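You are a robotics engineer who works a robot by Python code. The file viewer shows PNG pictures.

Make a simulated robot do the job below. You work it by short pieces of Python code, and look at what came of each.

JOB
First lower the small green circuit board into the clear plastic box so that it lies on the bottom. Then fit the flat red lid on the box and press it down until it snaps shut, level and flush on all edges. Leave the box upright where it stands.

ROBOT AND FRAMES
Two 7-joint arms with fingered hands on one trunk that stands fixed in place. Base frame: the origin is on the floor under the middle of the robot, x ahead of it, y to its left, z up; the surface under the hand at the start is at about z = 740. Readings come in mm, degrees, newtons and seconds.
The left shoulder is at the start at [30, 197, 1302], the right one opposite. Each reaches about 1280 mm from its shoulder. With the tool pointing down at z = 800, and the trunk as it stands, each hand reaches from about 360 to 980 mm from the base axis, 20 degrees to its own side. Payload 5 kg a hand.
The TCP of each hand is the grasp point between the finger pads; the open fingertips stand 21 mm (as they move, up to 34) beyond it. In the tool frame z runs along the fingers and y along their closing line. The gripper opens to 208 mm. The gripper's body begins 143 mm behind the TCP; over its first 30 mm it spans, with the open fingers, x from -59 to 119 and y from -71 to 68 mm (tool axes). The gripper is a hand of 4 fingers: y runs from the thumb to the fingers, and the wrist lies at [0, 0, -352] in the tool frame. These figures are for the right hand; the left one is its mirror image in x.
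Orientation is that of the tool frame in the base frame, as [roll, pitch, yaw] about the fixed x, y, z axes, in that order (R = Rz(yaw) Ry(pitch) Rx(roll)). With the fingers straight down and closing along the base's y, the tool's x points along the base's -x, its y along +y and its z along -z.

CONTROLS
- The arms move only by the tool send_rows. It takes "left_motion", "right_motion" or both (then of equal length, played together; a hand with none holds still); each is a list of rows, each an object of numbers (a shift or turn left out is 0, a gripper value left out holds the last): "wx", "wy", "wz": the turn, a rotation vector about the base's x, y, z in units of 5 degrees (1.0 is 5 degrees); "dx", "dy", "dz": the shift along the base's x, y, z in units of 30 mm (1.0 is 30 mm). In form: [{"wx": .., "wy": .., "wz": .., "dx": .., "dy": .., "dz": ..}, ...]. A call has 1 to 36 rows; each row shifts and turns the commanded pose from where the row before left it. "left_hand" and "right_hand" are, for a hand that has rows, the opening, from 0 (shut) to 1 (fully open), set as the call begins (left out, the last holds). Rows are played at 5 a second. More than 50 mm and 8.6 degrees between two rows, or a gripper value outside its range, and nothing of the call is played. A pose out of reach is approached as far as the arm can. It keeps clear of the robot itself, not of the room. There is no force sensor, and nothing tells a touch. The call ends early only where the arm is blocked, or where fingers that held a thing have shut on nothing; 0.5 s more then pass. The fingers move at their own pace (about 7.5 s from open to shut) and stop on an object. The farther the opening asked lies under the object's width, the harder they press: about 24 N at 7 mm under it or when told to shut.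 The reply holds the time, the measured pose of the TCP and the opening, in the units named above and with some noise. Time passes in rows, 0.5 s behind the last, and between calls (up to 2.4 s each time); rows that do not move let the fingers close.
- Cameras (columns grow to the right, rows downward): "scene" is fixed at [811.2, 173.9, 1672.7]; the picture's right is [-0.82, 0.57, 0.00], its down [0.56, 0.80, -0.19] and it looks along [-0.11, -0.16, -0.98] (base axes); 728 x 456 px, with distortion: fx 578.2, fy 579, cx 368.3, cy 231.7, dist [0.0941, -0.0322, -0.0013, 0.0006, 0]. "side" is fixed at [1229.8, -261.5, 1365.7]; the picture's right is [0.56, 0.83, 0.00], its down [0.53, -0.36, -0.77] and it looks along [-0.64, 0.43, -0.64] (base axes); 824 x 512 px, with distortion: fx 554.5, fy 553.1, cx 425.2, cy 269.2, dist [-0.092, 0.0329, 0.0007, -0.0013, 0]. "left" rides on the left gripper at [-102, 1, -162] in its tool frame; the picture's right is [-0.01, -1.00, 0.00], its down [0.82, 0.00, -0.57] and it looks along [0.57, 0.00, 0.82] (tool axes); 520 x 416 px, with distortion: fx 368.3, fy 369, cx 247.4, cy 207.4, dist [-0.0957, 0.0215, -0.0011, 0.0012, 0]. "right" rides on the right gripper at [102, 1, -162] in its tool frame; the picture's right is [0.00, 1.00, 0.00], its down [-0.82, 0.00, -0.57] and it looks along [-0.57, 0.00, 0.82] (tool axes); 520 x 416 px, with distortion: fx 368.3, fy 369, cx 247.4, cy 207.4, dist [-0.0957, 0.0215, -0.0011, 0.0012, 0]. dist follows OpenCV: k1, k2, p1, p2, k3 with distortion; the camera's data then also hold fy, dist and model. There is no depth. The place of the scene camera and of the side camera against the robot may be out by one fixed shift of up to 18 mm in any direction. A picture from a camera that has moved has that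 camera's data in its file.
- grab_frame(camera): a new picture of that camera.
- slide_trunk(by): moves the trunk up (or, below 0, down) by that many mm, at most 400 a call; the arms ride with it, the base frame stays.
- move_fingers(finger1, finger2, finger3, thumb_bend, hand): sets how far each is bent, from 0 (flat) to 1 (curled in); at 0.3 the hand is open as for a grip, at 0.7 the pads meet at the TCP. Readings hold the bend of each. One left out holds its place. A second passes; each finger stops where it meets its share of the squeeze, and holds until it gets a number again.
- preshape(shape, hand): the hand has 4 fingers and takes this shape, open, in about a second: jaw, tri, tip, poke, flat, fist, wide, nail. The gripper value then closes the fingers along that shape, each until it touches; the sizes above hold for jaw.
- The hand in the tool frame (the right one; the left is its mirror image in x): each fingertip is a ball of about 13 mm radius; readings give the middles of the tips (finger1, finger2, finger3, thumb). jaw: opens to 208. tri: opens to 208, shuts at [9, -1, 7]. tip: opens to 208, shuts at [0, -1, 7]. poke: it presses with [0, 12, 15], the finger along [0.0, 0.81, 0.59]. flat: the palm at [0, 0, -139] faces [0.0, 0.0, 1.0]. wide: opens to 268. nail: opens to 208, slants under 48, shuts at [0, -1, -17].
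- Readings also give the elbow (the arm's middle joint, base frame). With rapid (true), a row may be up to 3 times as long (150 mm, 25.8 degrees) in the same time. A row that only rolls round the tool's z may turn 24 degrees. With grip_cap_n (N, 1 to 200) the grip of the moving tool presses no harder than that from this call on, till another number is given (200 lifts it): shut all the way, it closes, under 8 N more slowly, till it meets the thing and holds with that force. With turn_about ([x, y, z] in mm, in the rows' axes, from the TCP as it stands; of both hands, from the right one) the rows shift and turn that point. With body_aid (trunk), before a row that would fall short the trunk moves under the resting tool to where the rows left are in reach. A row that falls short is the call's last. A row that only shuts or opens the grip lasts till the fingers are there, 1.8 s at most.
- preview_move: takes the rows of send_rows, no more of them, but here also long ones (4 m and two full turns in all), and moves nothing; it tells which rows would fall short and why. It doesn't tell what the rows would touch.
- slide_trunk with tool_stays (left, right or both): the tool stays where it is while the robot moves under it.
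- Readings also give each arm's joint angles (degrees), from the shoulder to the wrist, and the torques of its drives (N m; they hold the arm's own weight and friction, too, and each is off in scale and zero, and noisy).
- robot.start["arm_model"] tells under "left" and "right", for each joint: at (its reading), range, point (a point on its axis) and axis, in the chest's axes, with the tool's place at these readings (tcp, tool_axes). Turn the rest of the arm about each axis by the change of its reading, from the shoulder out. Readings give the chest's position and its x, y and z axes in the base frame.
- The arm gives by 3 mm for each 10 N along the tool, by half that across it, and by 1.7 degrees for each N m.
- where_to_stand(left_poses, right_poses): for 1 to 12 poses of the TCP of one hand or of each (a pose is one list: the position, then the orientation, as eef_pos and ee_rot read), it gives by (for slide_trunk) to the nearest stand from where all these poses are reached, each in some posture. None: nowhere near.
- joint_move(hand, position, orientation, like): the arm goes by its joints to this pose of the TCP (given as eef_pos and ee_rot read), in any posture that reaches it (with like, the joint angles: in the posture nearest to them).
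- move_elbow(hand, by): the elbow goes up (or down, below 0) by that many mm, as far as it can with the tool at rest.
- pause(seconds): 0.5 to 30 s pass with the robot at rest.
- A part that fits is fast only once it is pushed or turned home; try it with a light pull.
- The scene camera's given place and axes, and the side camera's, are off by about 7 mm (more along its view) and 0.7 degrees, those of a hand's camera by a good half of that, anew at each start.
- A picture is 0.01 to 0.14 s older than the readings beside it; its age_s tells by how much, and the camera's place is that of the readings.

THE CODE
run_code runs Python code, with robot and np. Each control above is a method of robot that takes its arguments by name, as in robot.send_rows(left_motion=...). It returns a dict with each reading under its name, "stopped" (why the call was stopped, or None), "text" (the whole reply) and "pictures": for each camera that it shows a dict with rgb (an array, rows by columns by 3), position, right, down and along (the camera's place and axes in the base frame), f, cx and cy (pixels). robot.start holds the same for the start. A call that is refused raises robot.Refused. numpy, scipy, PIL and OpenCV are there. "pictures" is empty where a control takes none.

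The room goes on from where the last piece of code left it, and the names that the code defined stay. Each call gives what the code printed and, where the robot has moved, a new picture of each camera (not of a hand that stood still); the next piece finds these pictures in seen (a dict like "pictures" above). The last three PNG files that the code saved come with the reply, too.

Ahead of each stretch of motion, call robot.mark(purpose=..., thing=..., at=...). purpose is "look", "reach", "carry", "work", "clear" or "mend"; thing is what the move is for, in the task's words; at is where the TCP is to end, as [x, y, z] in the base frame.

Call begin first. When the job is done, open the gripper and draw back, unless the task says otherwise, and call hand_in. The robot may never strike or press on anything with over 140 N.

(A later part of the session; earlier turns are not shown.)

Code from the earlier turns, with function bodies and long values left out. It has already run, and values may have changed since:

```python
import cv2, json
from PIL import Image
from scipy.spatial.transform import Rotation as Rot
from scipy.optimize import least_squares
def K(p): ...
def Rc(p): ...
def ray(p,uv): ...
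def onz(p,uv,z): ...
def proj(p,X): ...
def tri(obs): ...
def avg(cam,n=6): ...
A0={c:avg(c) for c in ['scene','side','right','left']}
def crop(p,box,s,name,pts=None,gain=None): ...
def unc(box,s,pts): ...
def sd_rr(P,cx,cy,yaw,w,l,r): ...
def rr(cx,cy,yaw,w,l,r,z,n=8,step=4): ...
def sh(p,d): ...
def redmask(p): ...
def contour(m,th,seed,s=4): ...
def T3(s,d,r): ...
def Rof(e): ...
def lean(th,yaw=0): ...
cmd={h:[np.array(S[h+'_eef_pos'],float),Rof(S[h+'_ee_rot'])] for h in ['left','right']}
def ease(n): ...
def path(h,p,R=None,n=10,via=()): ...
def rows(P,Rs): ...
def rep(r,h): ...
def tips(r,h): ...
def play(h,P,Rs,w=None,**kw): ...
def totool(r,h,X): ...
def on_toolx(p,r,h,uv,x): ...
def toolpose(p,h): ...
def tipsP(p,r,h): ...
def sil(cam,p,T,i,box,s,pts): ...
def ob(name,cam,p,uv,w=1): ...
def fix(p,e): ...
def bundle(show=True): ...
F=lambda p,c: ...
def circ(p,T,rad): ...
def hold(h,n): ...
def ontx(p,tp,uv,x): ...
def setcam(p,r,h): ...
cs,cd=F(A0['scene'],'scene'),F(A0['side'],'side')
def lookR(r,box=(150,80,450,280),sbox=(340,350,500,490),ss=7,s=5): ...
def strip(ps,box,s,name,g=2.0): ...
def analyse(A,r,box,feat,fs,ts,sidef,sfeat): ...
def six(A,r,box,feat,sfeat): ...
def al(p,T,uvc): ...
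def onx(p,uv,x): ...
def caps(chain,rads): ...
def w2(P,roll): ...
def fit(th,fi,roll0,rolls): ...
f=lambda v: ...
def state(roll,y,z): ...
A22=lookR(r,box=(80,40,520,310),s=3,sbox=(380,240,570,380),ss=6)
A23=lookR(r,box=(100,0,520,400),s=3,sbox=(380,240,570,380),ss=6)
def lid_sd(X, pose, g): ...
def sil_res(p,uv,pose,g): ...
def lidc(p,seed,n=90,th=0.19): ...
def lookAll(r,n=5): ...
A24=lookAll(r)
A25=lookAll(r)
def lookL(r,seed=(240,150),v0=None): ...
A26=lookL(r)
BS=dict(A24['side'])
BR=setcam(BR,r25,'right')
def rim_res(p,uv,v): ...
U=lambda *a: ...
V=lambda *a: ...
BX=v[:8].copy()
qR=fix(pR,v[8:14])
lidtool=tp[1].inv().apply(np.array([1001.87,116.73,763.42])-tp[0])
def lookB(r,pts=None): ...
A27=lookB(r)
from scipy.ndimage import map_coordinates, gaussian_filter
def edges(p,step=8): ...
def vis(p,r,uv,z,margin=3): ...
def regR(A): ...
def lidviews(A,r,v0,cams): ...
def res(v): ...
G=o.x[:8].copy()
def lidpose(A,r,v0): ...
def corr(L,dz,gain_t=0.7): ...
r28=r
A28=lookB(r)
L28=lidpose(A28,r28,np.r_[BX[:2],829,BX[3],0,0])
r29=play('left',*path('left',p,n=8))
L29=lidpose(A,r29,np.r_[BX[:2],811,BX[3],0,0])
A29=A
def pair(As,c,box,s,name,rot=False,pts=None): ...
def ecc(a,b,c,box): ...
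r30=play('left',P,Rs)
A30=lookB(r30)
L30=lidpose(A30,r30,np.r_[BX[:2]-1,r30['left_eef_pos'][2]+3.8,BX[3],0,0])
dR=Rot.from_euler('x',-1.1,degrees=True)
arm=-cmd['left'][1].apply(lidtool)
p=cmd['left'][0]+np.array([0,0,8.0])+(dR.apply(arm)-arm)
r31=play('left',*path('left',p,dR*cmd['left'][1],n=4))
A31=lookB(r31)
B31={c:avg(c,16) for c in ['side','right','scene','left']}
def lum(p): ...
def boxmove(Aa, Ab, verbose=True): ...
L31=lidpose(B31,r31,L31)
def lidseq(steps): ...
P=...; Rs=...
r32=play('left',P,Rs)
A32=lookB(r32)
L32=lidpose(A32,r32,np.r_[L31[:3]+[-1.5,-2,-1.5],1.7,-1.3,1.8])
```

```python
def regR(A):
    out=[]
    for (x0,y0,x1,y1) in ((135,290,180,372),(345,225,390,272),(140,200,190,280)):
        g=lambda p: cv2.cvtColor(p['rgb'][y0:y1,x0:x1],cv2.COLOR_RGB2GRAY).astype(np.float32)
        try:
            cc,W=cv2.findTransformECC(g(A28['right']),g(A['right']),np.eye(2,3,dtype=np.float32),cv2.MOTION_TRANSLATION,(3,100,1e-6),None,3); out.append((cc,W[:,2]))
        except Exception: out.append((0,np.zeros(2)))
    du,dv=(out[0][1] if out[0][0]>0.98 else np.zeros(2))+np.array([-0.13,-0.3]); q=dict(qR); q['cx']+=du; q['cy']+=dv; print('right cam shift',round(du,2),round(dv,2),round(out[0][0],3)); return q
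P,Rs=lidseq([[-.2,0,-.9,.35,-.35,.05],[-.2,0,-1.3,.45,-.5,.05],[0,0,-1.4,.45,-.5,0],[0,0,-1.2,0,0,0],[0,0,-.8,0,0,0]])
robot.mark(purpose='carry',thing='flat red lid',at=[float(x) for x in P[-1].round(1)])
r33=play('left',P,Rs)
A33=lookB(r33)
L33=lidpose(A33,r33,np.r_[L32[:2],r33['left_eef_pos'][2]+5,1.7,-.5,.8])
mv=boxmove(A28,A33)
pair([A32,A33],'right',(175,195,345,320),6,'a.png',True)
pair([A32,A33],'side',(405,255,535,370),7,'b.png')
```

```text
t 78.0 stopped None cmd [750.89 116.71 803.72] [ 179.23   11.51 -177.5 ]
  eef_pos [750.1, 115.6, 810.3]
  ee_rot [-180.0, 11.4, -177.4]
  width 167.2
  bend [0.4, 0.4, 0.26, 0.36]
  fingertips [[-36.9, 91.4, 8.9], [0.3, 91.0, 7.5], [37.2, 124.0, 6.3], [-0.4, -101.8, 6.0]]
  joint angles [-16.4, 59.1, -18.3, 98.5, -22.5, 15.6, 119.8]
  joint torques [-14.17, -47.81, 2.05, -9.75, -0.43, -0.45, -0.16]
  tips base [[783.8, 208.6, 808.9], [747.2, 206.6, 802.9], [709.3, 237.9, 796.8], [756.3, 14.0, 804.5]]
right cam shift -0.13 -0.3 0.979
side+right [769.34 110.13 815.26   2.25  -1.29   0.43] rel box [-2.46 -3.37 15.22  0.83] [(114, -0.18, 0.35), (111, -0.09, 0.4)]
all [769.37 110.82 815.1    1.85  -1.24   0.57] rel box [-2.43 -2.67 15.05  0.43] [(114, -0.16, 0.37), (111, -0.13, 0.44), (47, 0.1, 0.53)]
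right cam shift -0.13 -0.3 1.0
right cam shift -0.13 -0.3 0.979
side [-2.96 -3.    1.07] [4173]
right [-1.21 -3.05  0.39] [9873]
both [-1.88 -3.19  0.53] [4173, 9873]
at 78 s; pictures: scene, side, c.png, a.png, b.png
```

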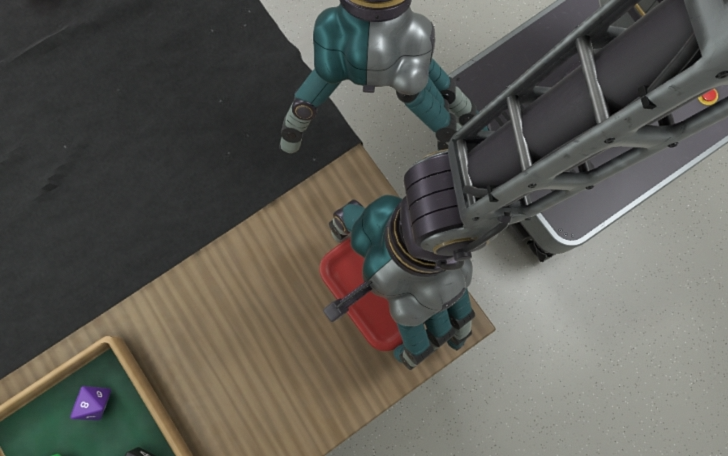

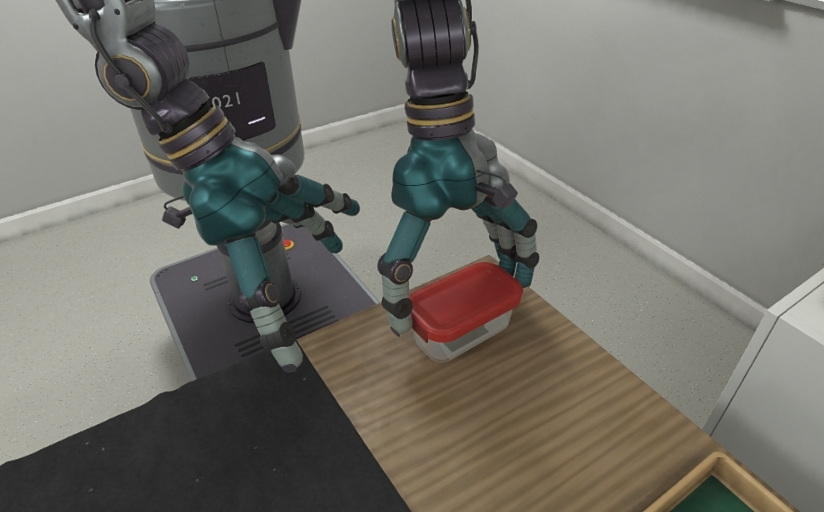

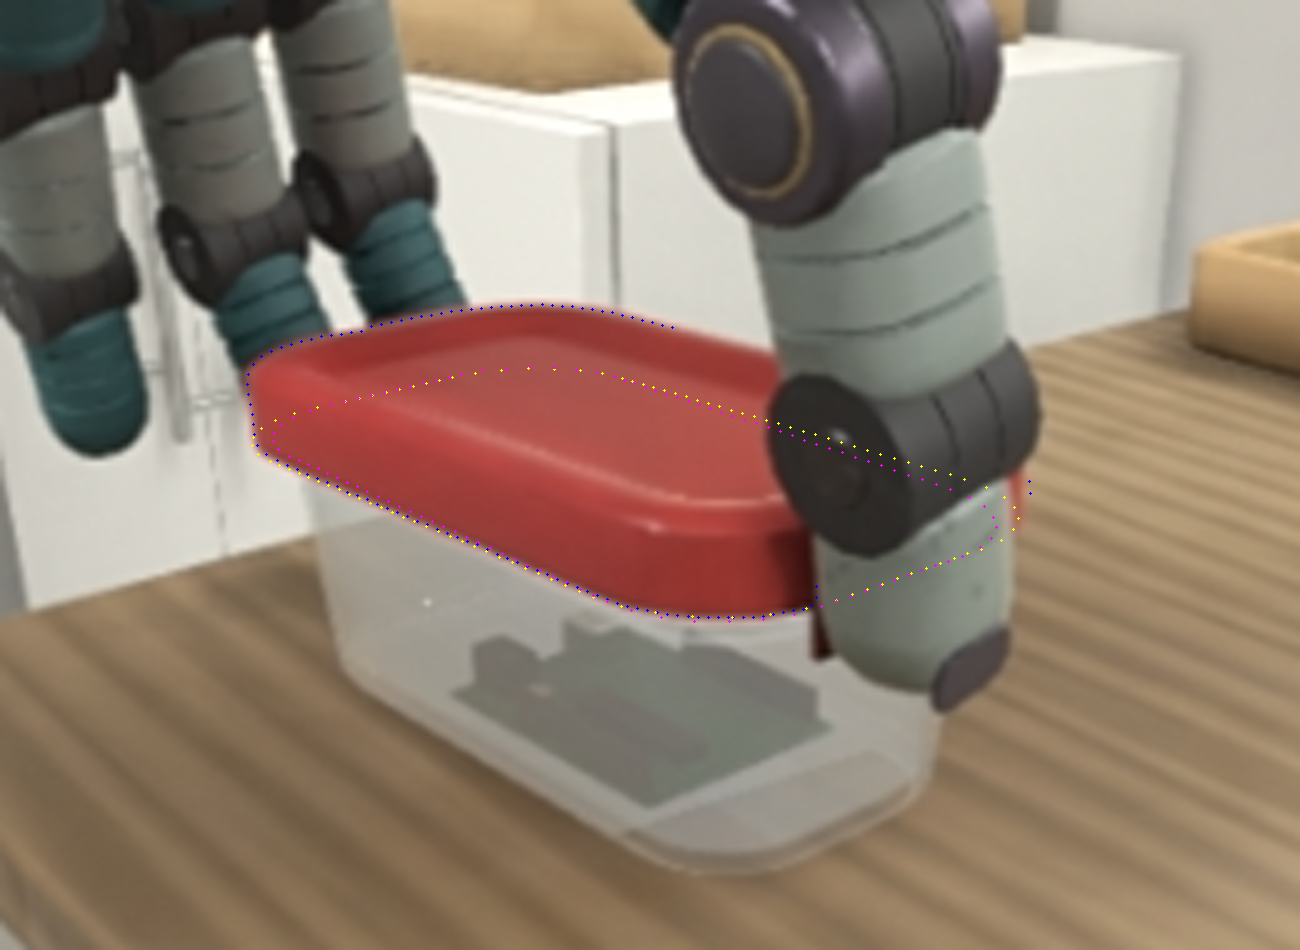

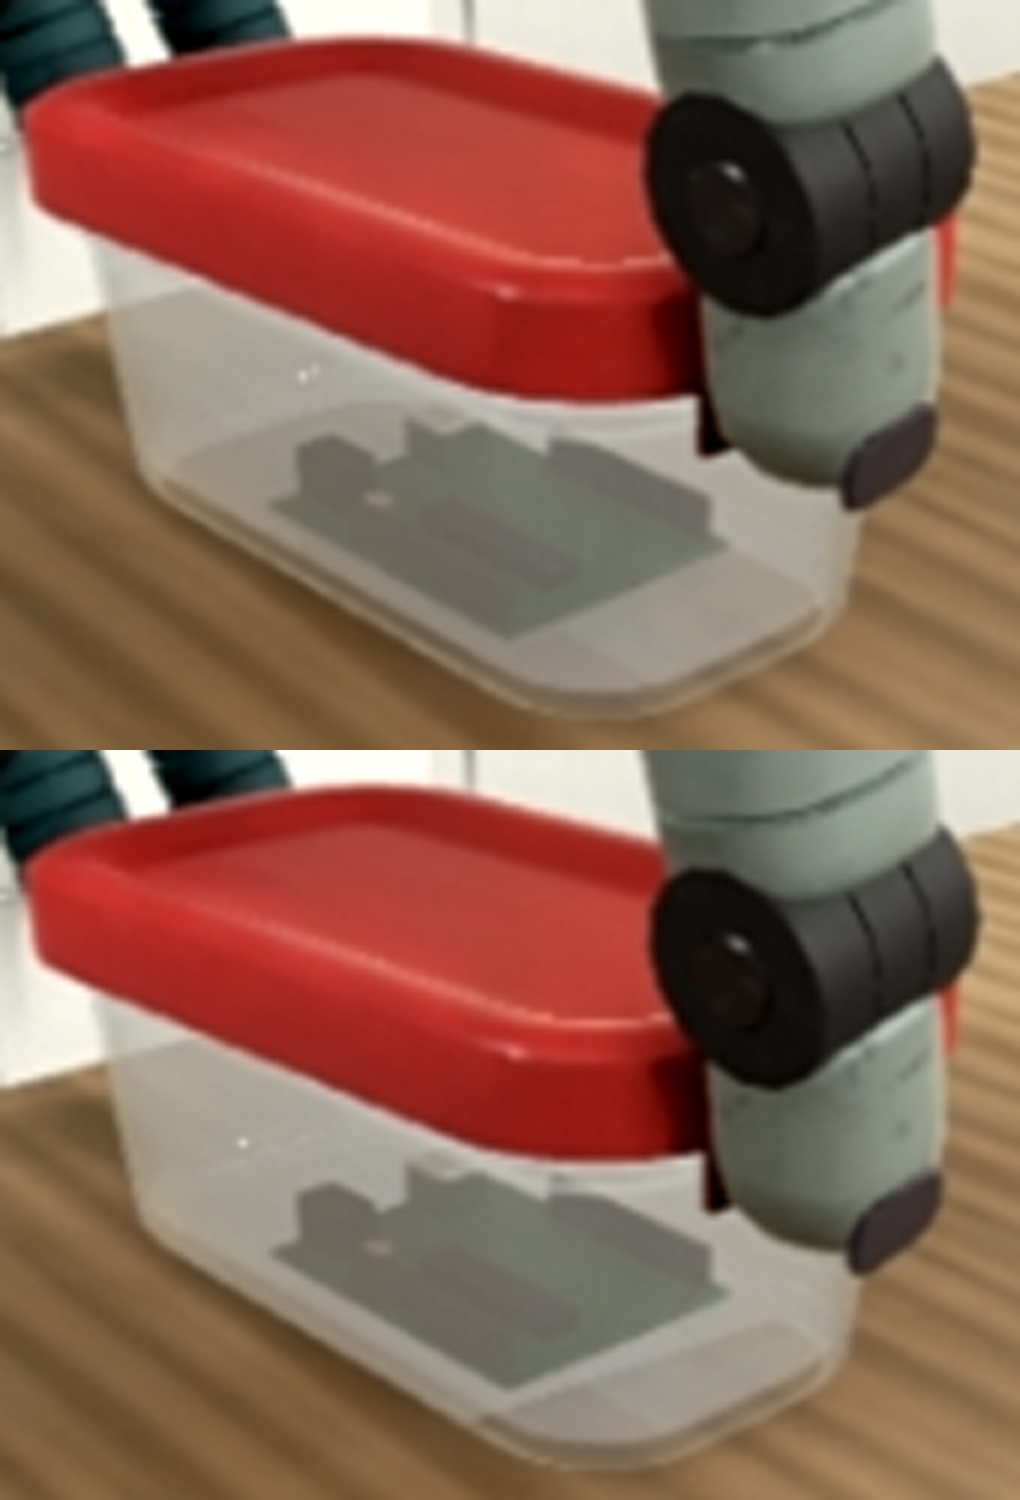

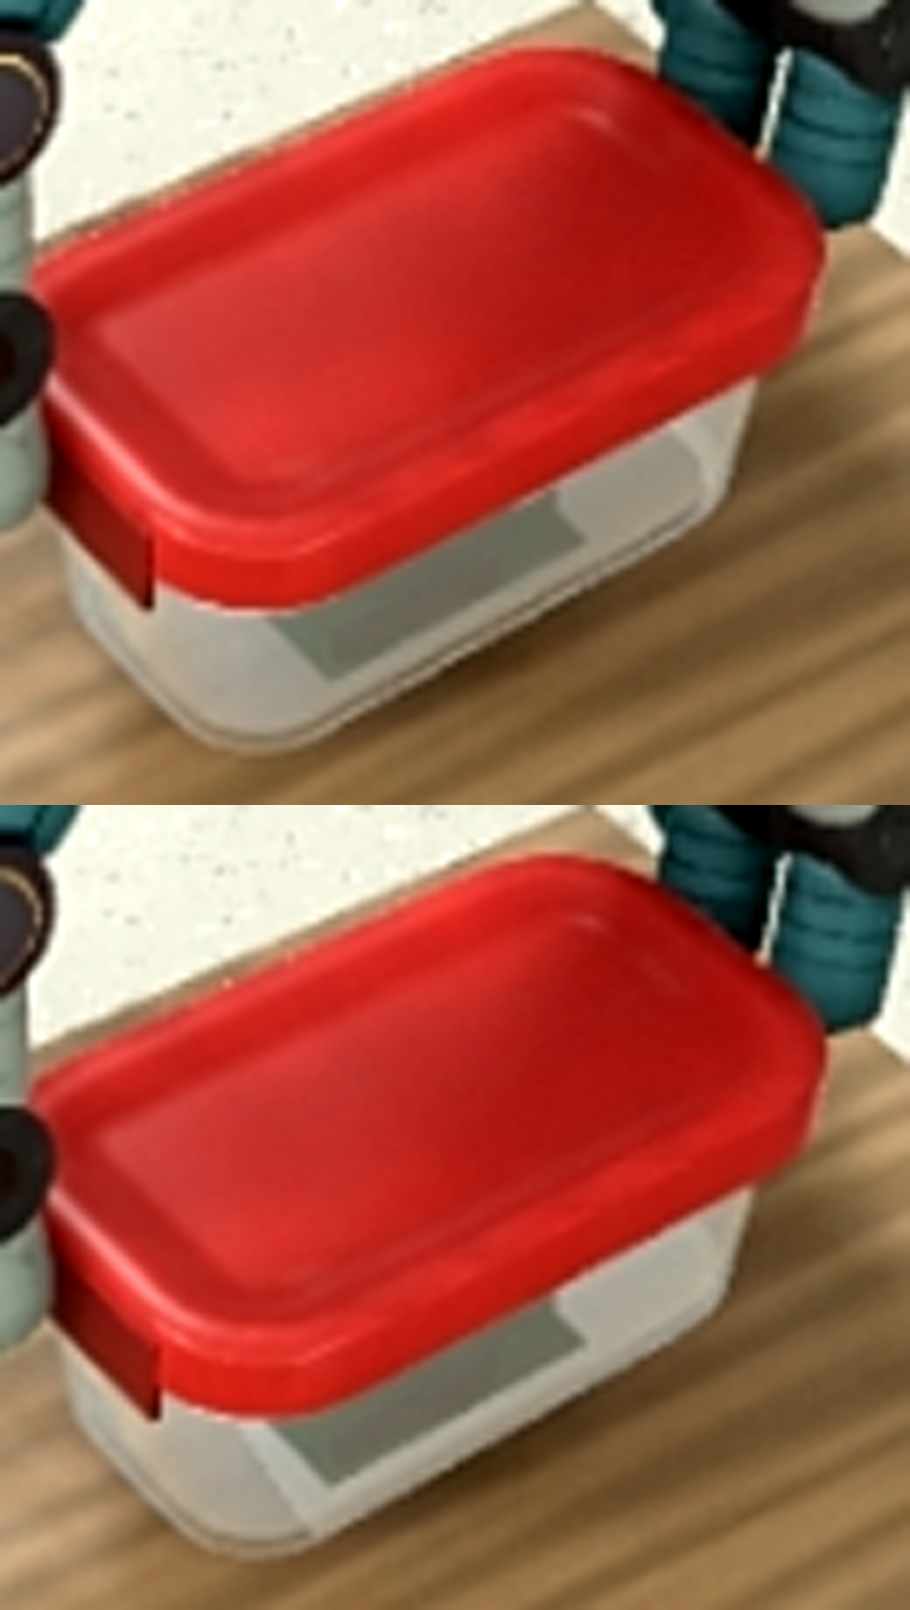

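```python
def regR(A,verbose=False):
    g=lambda p: (gaussian_filter(lum(p),0.8)-gaussian_filter(lum(p),4)).astype(np.float32)
    a,b=g(A28['right']),g(A['right'])
    m=np.zeros(a.shape,bool); m[295:372,135:175]=1; m[345:372,255:300]=1; m[235:270,340:390]=1; m[195:285,140:180]=1
    v,u=np.nonzero(m)
    o=least_squares(lambda t: t[2]*map_coordinates(b.astype(float),[v+t[1],u+t[0]],order=3)-a[v,u],[0.01,0.01,1.],loss='soft_l1')
    du,dv=o.x[:2]+np.array([-0.13,-0.3]); q=dict(qR); q['cx']+=du; q['cy']+=dv
    if verbose: print('shift',du.round(2),dv.round(2))
    return q
def lidfit(A,r,v0):
    q=regR(A,True); v=np.array(v0,float)
    for it in range(2):
        vw=[x for x in lidviews(A,r,v,[('side',cd),('right',q),('scene',cs)]) if len(x[1])]
        v=least_squares(lambda v: np.concatenate([sil_res(p,uv,v,G) for p,uv in vw]),v,loss='soft_l1',f_scale=0.4).x
    return v
for n,(A_,r_,L_) in {28:(A28,r28,L28),29:(A29,r29,L29),30:(A30,r30,L30),31:(A31,r31,L31),32:(A32,r32,L32),33:(A33,r33,L33)}.items():
    v=lidfit(A_,r_,L_)
    p=dict(A_['left']); setcam(p,r28,'left'); uv=edges(p); uv=uv[np.abs(sil_res(p,uv,L28,G))<4]
    w=least_squares(lambda v: sil_res(p,uv,v,G),L28,loss='soft_l1',f_scale=0.3).x
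    print(n,'lid',v,'in hand',w-L28,r_['left_ee_rot'])
```

```text
shift -0.13 -0.3
28 lid [771.86 113.   828.75   1.21  -0.12  -0.39] in hand [ 1.27  3.08  4.86 -0.15  0.55  0.42] [179.5, 11.2, -178.3]
shift -0.3 -0.29
29 lid [772.32 113.12 814.81   1.46  -0.98   1.41] in hand [ 1.05  3.72  6.54 -0.29  0.58 -0.29] [-179.7, 11.3, -177.8]
shift -0.25 -0.39
30 lid [770.74 112.02 813.89   1.54  -1.43   1.44] in hand [ 1.01  3.92  7.32 -0.24  0.1  -0.78] [-179.5, 11.5, -177.6]
shift -0.1 -0.28
31 lid [771.16 113.31 817.43   1.45  -1.41   0.37] in hand [ 1.2   2.89  5.45 -0.34  0.75  1.02] [-179.6, 11.3, -177.7]
shift -0.18 -0.31
32 lid [768.92 110.75 815.66   1.56  -1.48   1.44] in hand [ 1.23  3.12  5.3  -0.34  0.48  1.08] [-179.5, 9.9, -177.8]
shift -0.28 -0.36
33 lid [769.37 110.87 815.09   1.85  -1.2    0.58] in hand [ 1.17  3.5   6.39 -0.33  0.11  0.4 ] [-180.0, 11.4, -177.4]
at 78 s; pictures: none, as the robot has not moved
```

```python
def ortho(p,cam,pose,s=6,hw=62,hl=98,dz=0):
    gx,gy=np.meshgrid(np.arange(-hw,hw,1/s),np.arange(-hl,hl,1/s),indexing='ij')
    X=Rot.from_euler('xyz',[pose[4],pose[5],pose[3]],degrees=True).apply(np.c_[gx.ravel(),gy.ravel(),np.full(gx.size,dz)])+pose[:3]
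    uv=proj(cam,X).reshape(*gx.shape,2).astype(np.float32)
    return cv2.remap(p['rgb'],uv[...,0],uv[...,1],cv2.INTER_CUBIC)
def stretch(a):
    lo,hi=np.percentile(a,[0.5,99.5]); return np.clip((a.astype(float)-lo)/(hi-lo)*255,0,255).astype(np.uint8)
def mark_(im,P,col,s=6,hw=62,hl=98):
    for x,y,_ in P: cv2.circle(im,(int(round((y+hl)*s)),int(round((x+hw)*s))),1,col,-1)
pb=np.r_[BX[:2],798,BX[3],0,0]
ob_=ortho(A26['scene'],cs,pb); im=stretch(ob_); mark_(im,rr(0,0,0,*BX[4:7],0,step=8),(255,0,255))
L33=lidfit(A33,r33,L33)
ol_=ortho(A33['scene'],cs,L33,dz=-10); im2=stretch(ol_); mark_(im2,rr(0,0,0,*G[:3],0,step=8),(0,0,255))
Image.fromarray(np.vstack([im,im2])).save('a.png')
import matplotlib
```

```text
shift -0.28 -0.36
Traceback (most recent call last):
  File "code79", line 15, in <module>
    import matplotlib
ModuleNotFoundError: No module named 'matplotlib'
at 78 s; pictures: a.png
```

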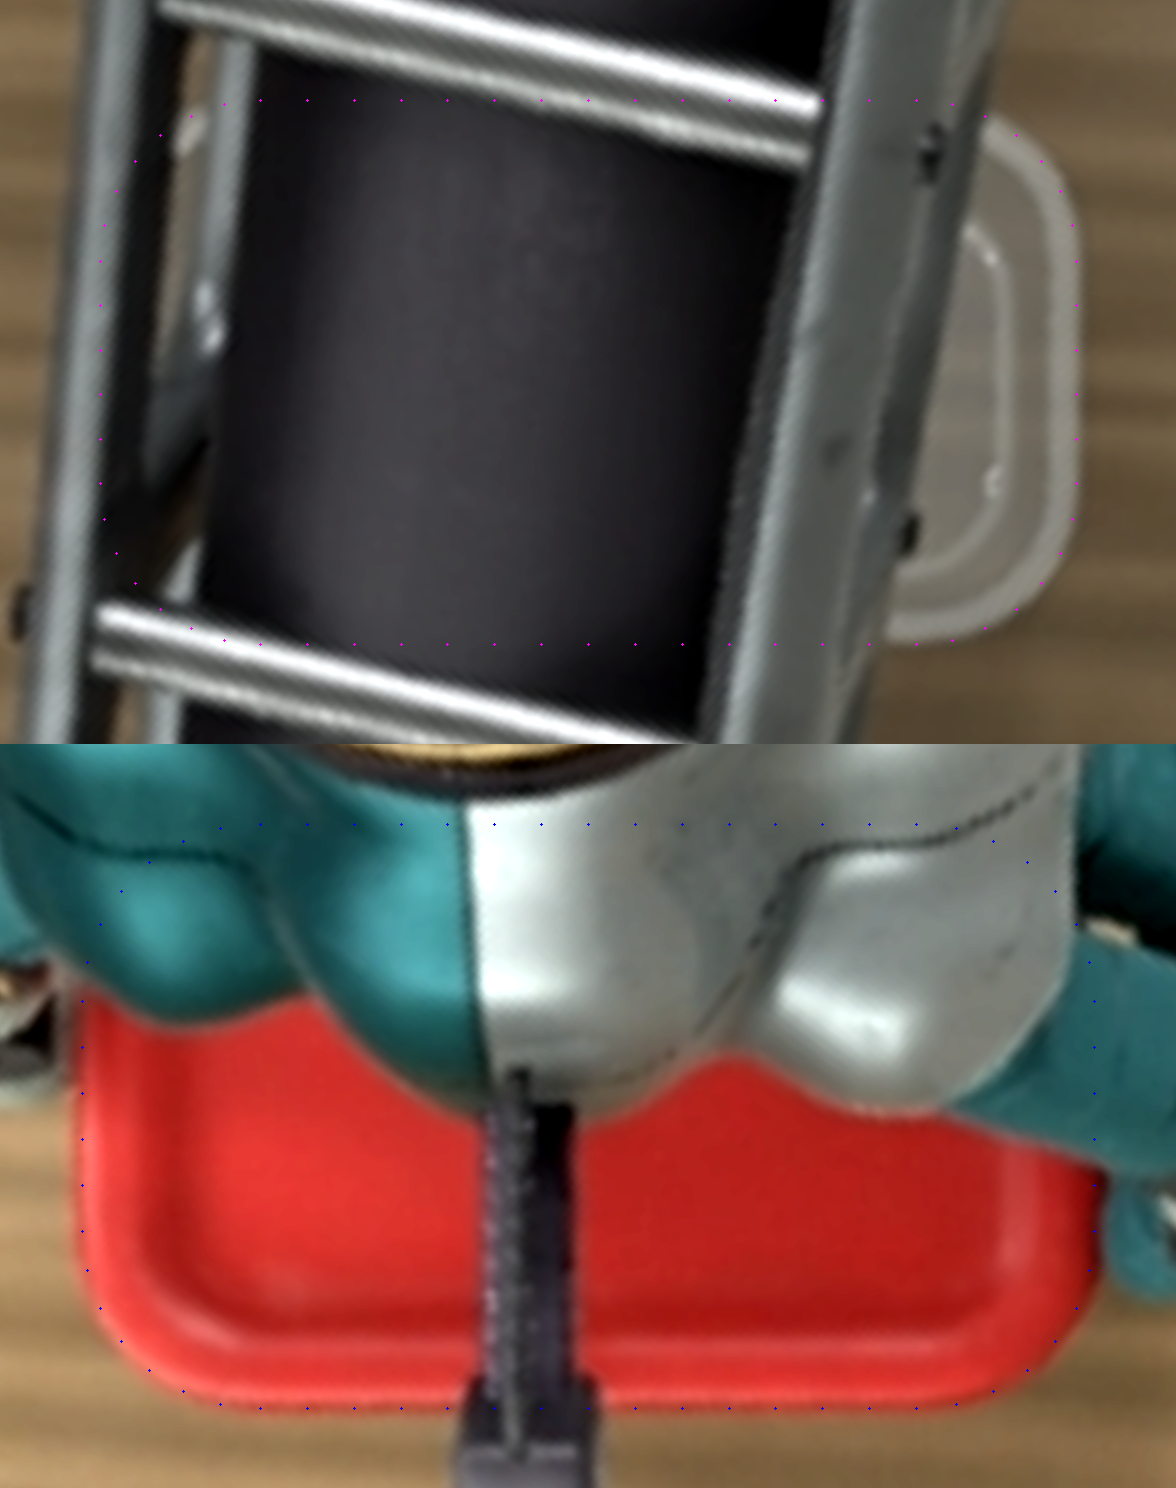

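```python
ims=[]
for A_ in (A22,A23,A24,A25):
    im=stretch(ortho(A_['scene'],cs,pb,s=4)) if 'scene' in A_ else np.zeros((496,784,3),np.uint8); mark_(im,rr(0,0,0,*BX[4:7],0,step=8),(255,0,255),s=4); ims.append(im)
Image.fromarray(np.vstack([np.hstack(ims[:2]),np.hstack(ims[2:])])).save('a.png')
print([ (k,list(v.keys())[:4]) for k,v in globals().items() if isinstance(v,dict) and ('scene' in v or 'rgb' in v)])
```

```text
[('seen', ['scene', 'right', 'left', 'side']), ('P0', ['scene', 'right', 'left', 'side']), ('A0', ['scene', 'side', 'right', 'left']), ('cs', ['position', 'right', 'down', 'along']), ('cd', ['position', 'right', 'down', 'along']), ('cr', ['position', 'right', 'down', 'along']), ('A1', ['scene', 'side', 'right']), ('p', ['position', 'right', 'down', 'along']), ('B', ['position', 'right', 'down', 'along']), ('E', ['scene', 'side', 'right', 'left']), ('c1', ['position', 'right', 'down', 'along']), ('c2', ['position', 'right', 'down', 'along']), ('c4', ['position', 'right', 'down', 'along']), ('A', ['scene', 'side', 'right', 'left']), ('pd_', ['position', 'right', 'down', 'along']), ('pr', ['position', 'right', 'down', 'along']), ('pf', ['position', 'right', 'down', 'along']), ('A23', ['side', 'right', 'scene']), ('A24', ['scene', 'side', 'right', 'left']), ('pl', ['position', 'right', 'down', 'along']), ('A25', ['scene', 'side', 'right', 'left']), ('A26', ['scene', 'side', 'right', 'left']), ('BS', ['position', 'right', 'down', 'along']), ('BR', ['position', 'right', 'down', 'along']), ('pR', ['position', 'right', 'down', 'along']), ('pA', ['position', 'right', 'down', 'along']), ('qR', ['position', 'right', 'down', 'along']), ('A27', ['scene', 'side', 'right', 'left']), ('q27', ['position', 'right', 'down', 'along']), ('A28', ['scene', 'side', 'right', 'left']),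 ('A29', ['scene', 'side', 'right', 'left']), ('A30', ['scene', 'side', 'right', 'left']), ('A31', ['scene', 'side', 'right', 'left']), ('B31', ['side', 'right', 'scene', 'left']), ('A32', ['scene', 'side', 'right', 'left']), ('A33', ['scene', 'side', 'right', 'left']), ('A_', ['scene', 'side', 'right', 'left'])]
at 78 s; pictures: a.png
```

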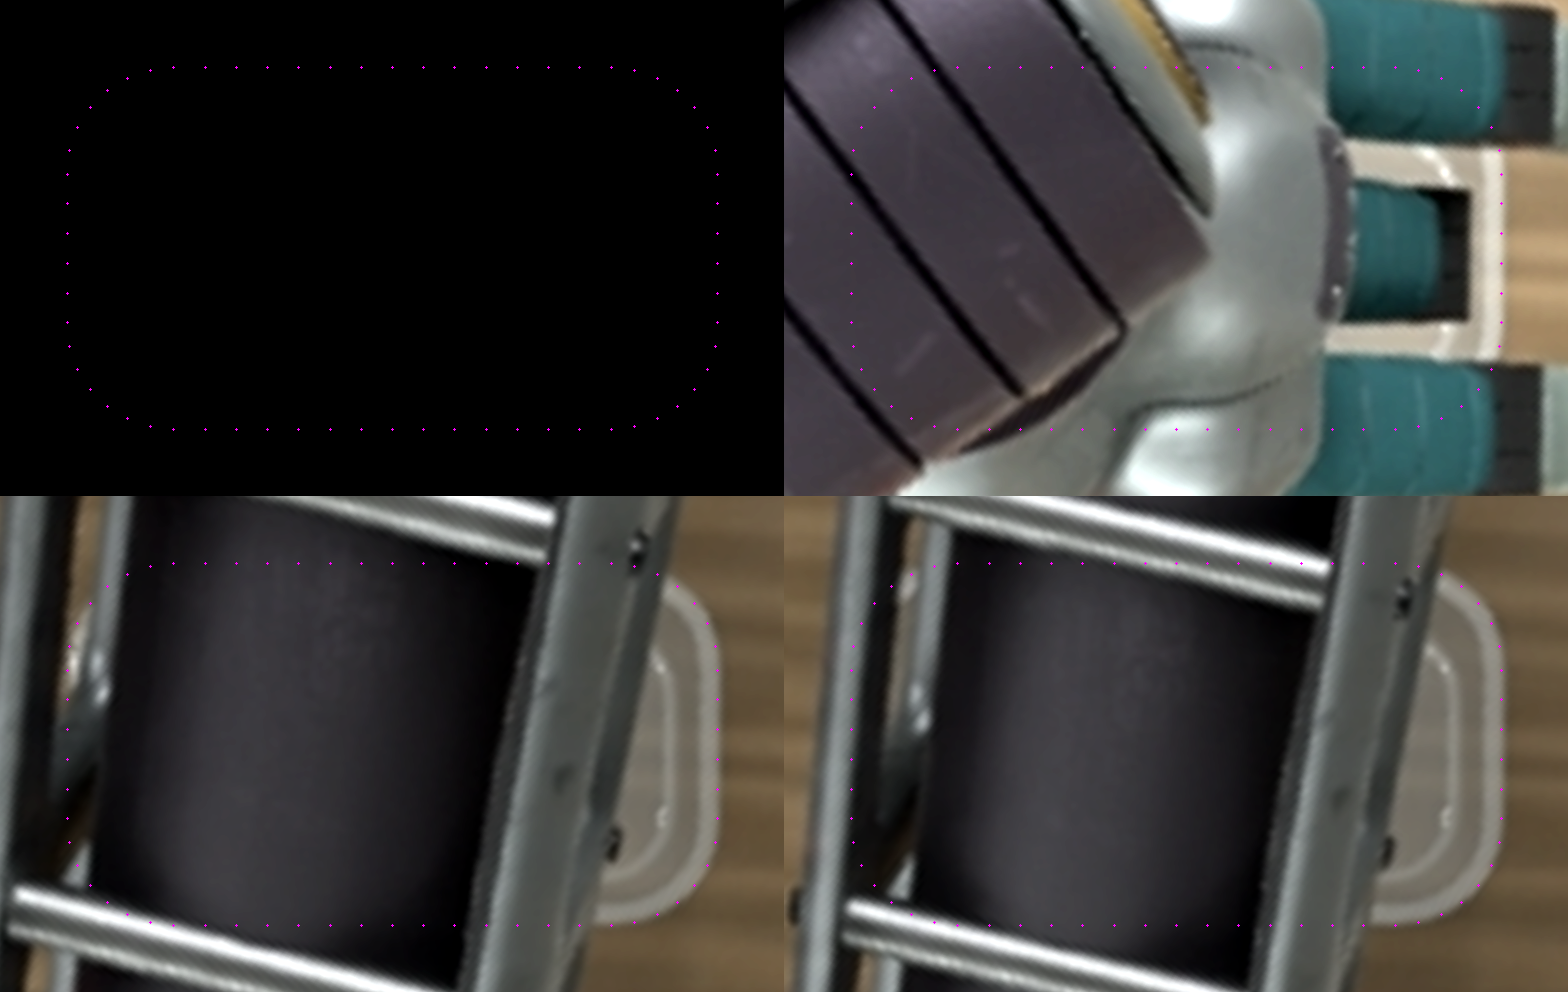

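```python
ims=[]
for p_,c_ in ((BS,cd),(BR,qR)):
    im=stretch(ortho(p_,c_,pb,s=6,dz=-1)); mark_(im,rr(0,0,0,*BX[4:7],0,step=8),(255,0,255)); ims.append(im)
Image.fromarray(np.vstack(ims)).save('a.png')
# original top view of the box and of the lid
im=stretch(ortho(A0['scene'],cs,pb)); mark_(im,rr(0,0,0,*BX[4:7],0,step=8),(255,0,255))
Image.fromarray(im).save('b.png')
Image.fromarray(np.hstack([A26['left']['rgb'],A25['left']['rgb'],A27['left']['rgb']])).save('c.png')
```

```text
at 78 s; pictures: a.png, b.png, c.png
```

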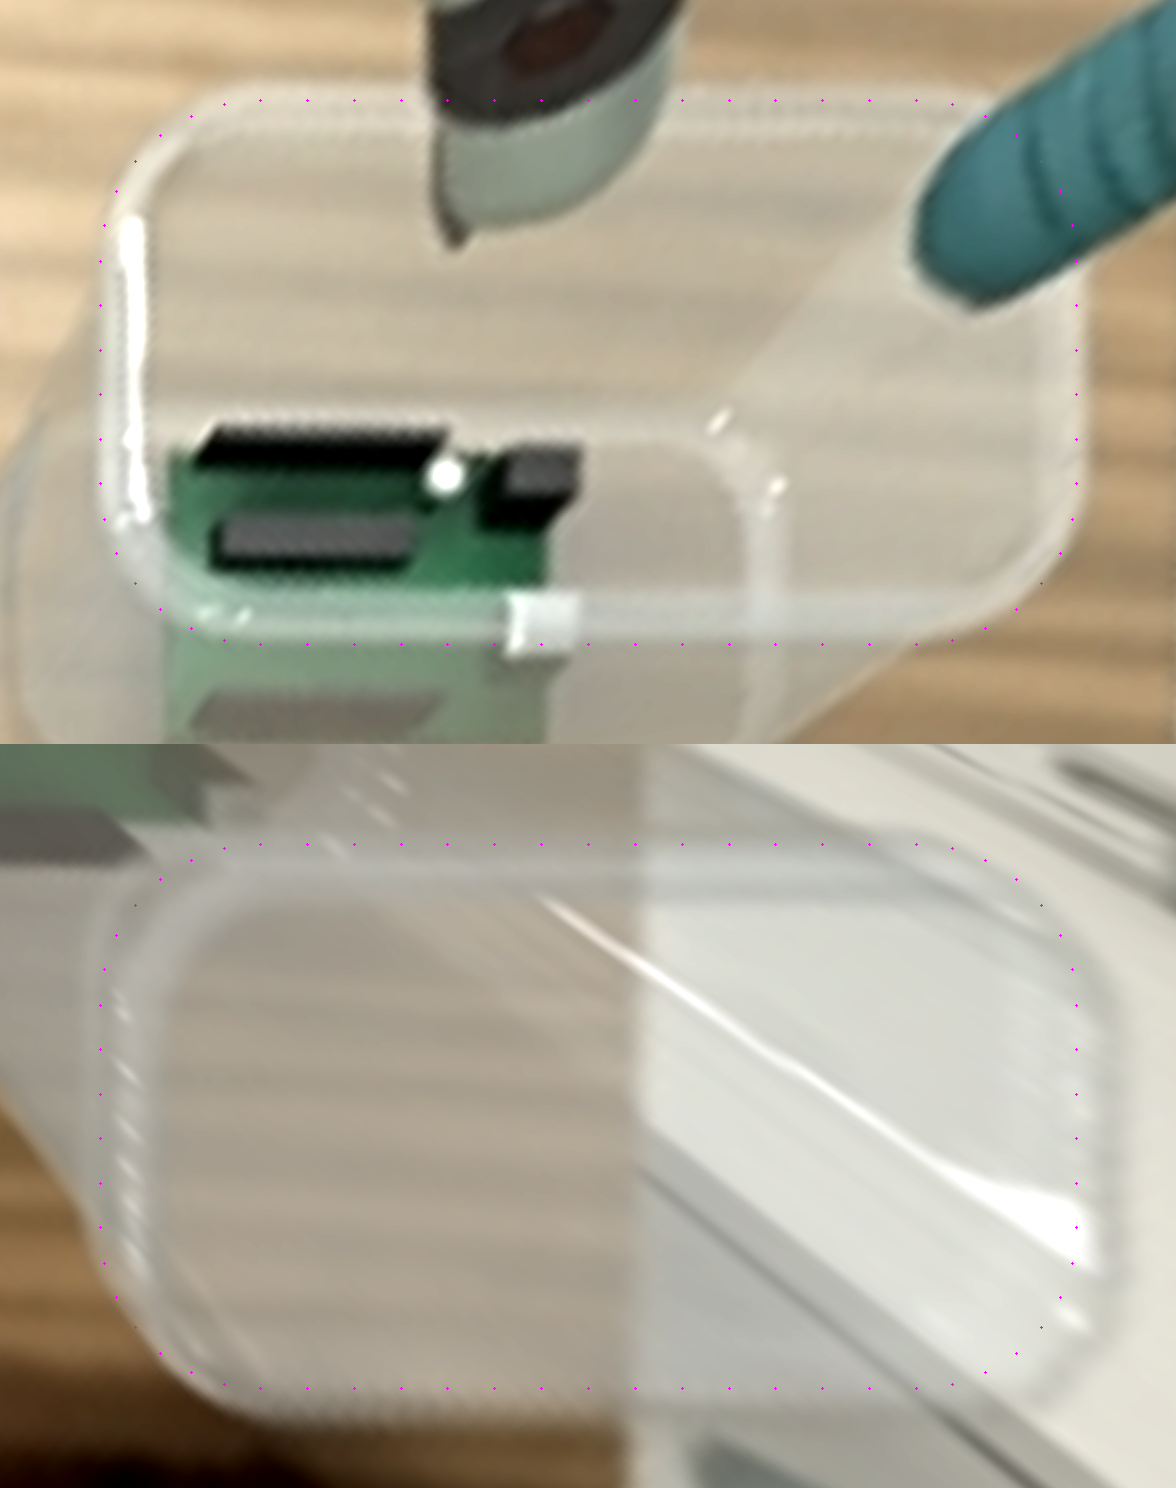

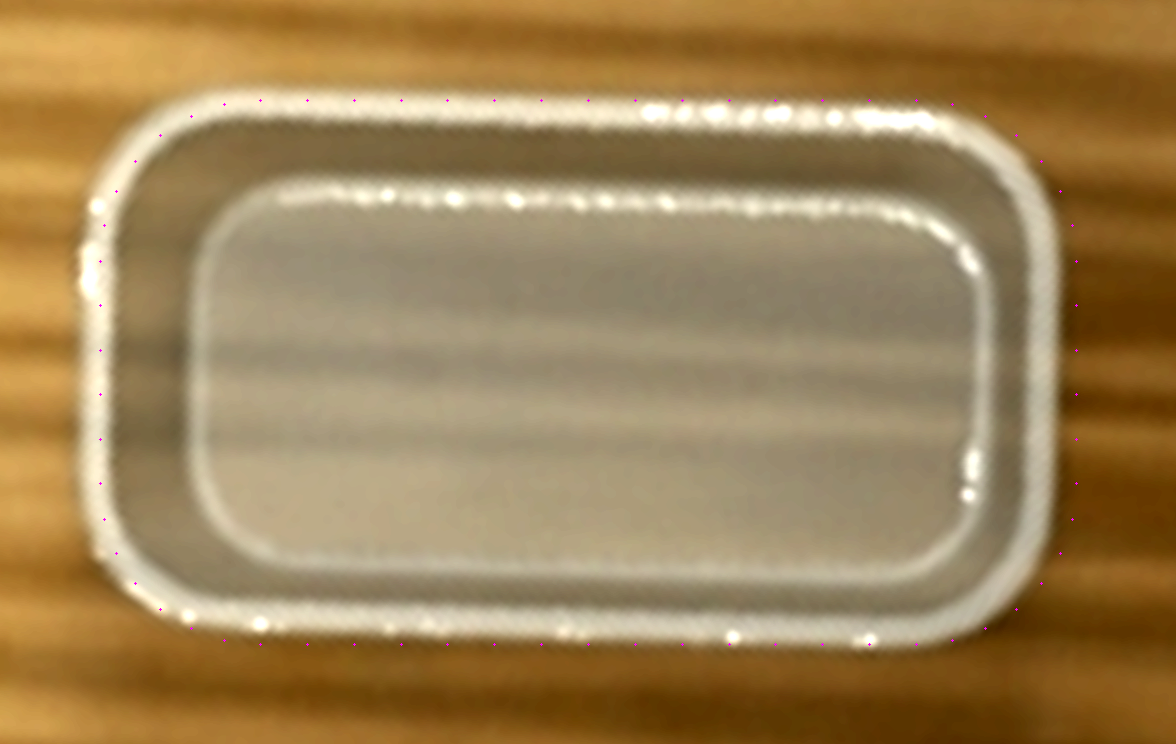

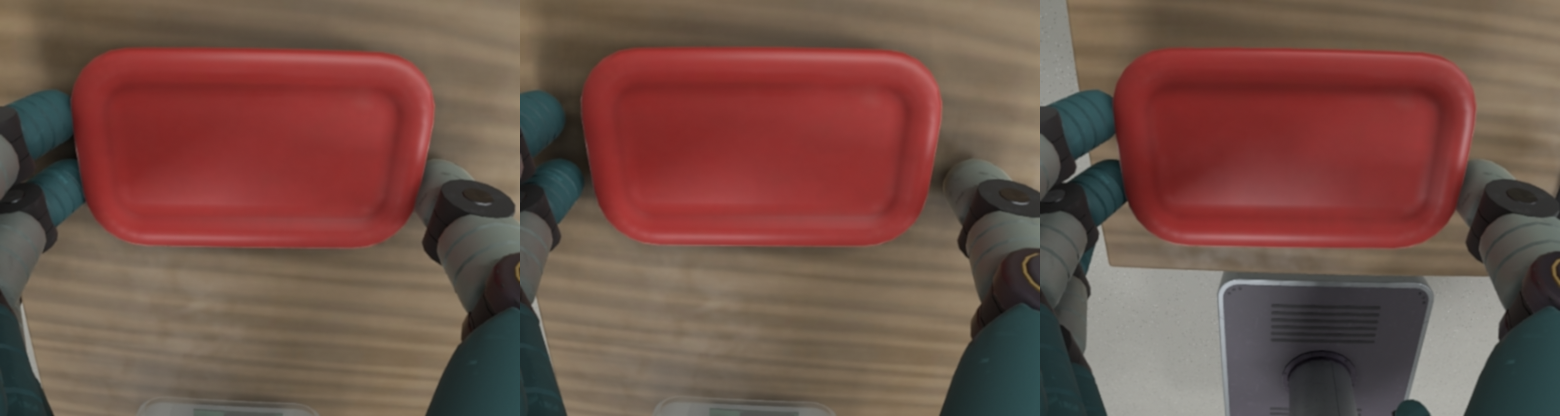

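```python
P,Rs=lidseq([[0,0,1.5,-.3,.2,0],[.1,0,2.4,-.5,.6,0],[.3,0,2.1,-.4,1.0,0],[.3,0,1.0,-.1,1.0,0],[-.7,-.2,0,0,0,0],[-1.2,-.3,0,0,0,0],[-.8,-.2,0,0,0,0]])
robot.mark(purpose='mend',thing='flat red lid',at=[float(x) for x in P[-1].round(1)])
r34=play('left',P,Rs)
A34=lookB(r34)
L34=lidfit(A34,r34,np.r_[L33[:2]+[-2.5,-.7],816.8,1.6,-1.6,3]); print(L34,L34[:4]-BX[:4])
mv=boxmove(A32,A34)
pair([A32,A34],'right',(175,195,345,320),6,'a.png',True)
pair([A32,A34],'side',(400,255,535,370),7,'b.png')
```

```text
t 79.7 stopped None cmd [748.88 116.   811.57] [-179.58    8.65 -177.27]
  eef_pos [749.5, 114.6, 813.9]
  ee_rot [-179.5, 8.7, -177.4]
  width 166.2
  bend [0.4, 0.4, 0.26, 0.36]
  fingertips [[-36.9, 91.4, 8.9], [-0.5, 92.4, 7.7], [37.2, 124.0, 6.3], [-0.4, -101.8, 6.0]]
  joint angles [-13.6, 58.5, -14.8, 96.4, -23.8, 20.6, 119.5]
  joint torques [-14.55, -57.08, 3.21, -13.5, -0.77, -0.46, -0.09]
  tips base [[783.3, 207.5, 809.9], [747.1, 206.9, 805.6], [708.3, 236.8, 801.0], [755.3, 12.9, 808.9]]
shift -0.29 -0.34
[767.41 111.3  818.17   1.94  -1.31   3.68] [-4.39 -2.2  18.12  0.53]
side [-2.24  0.45  0.4 ] [4314]
right [-2.29  0.23  0.43] [10060]
both [-2.27  0.31  0.39] [4314, 10060]
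at 80 s; pictures: scene, left, side, a.png, b.png
```

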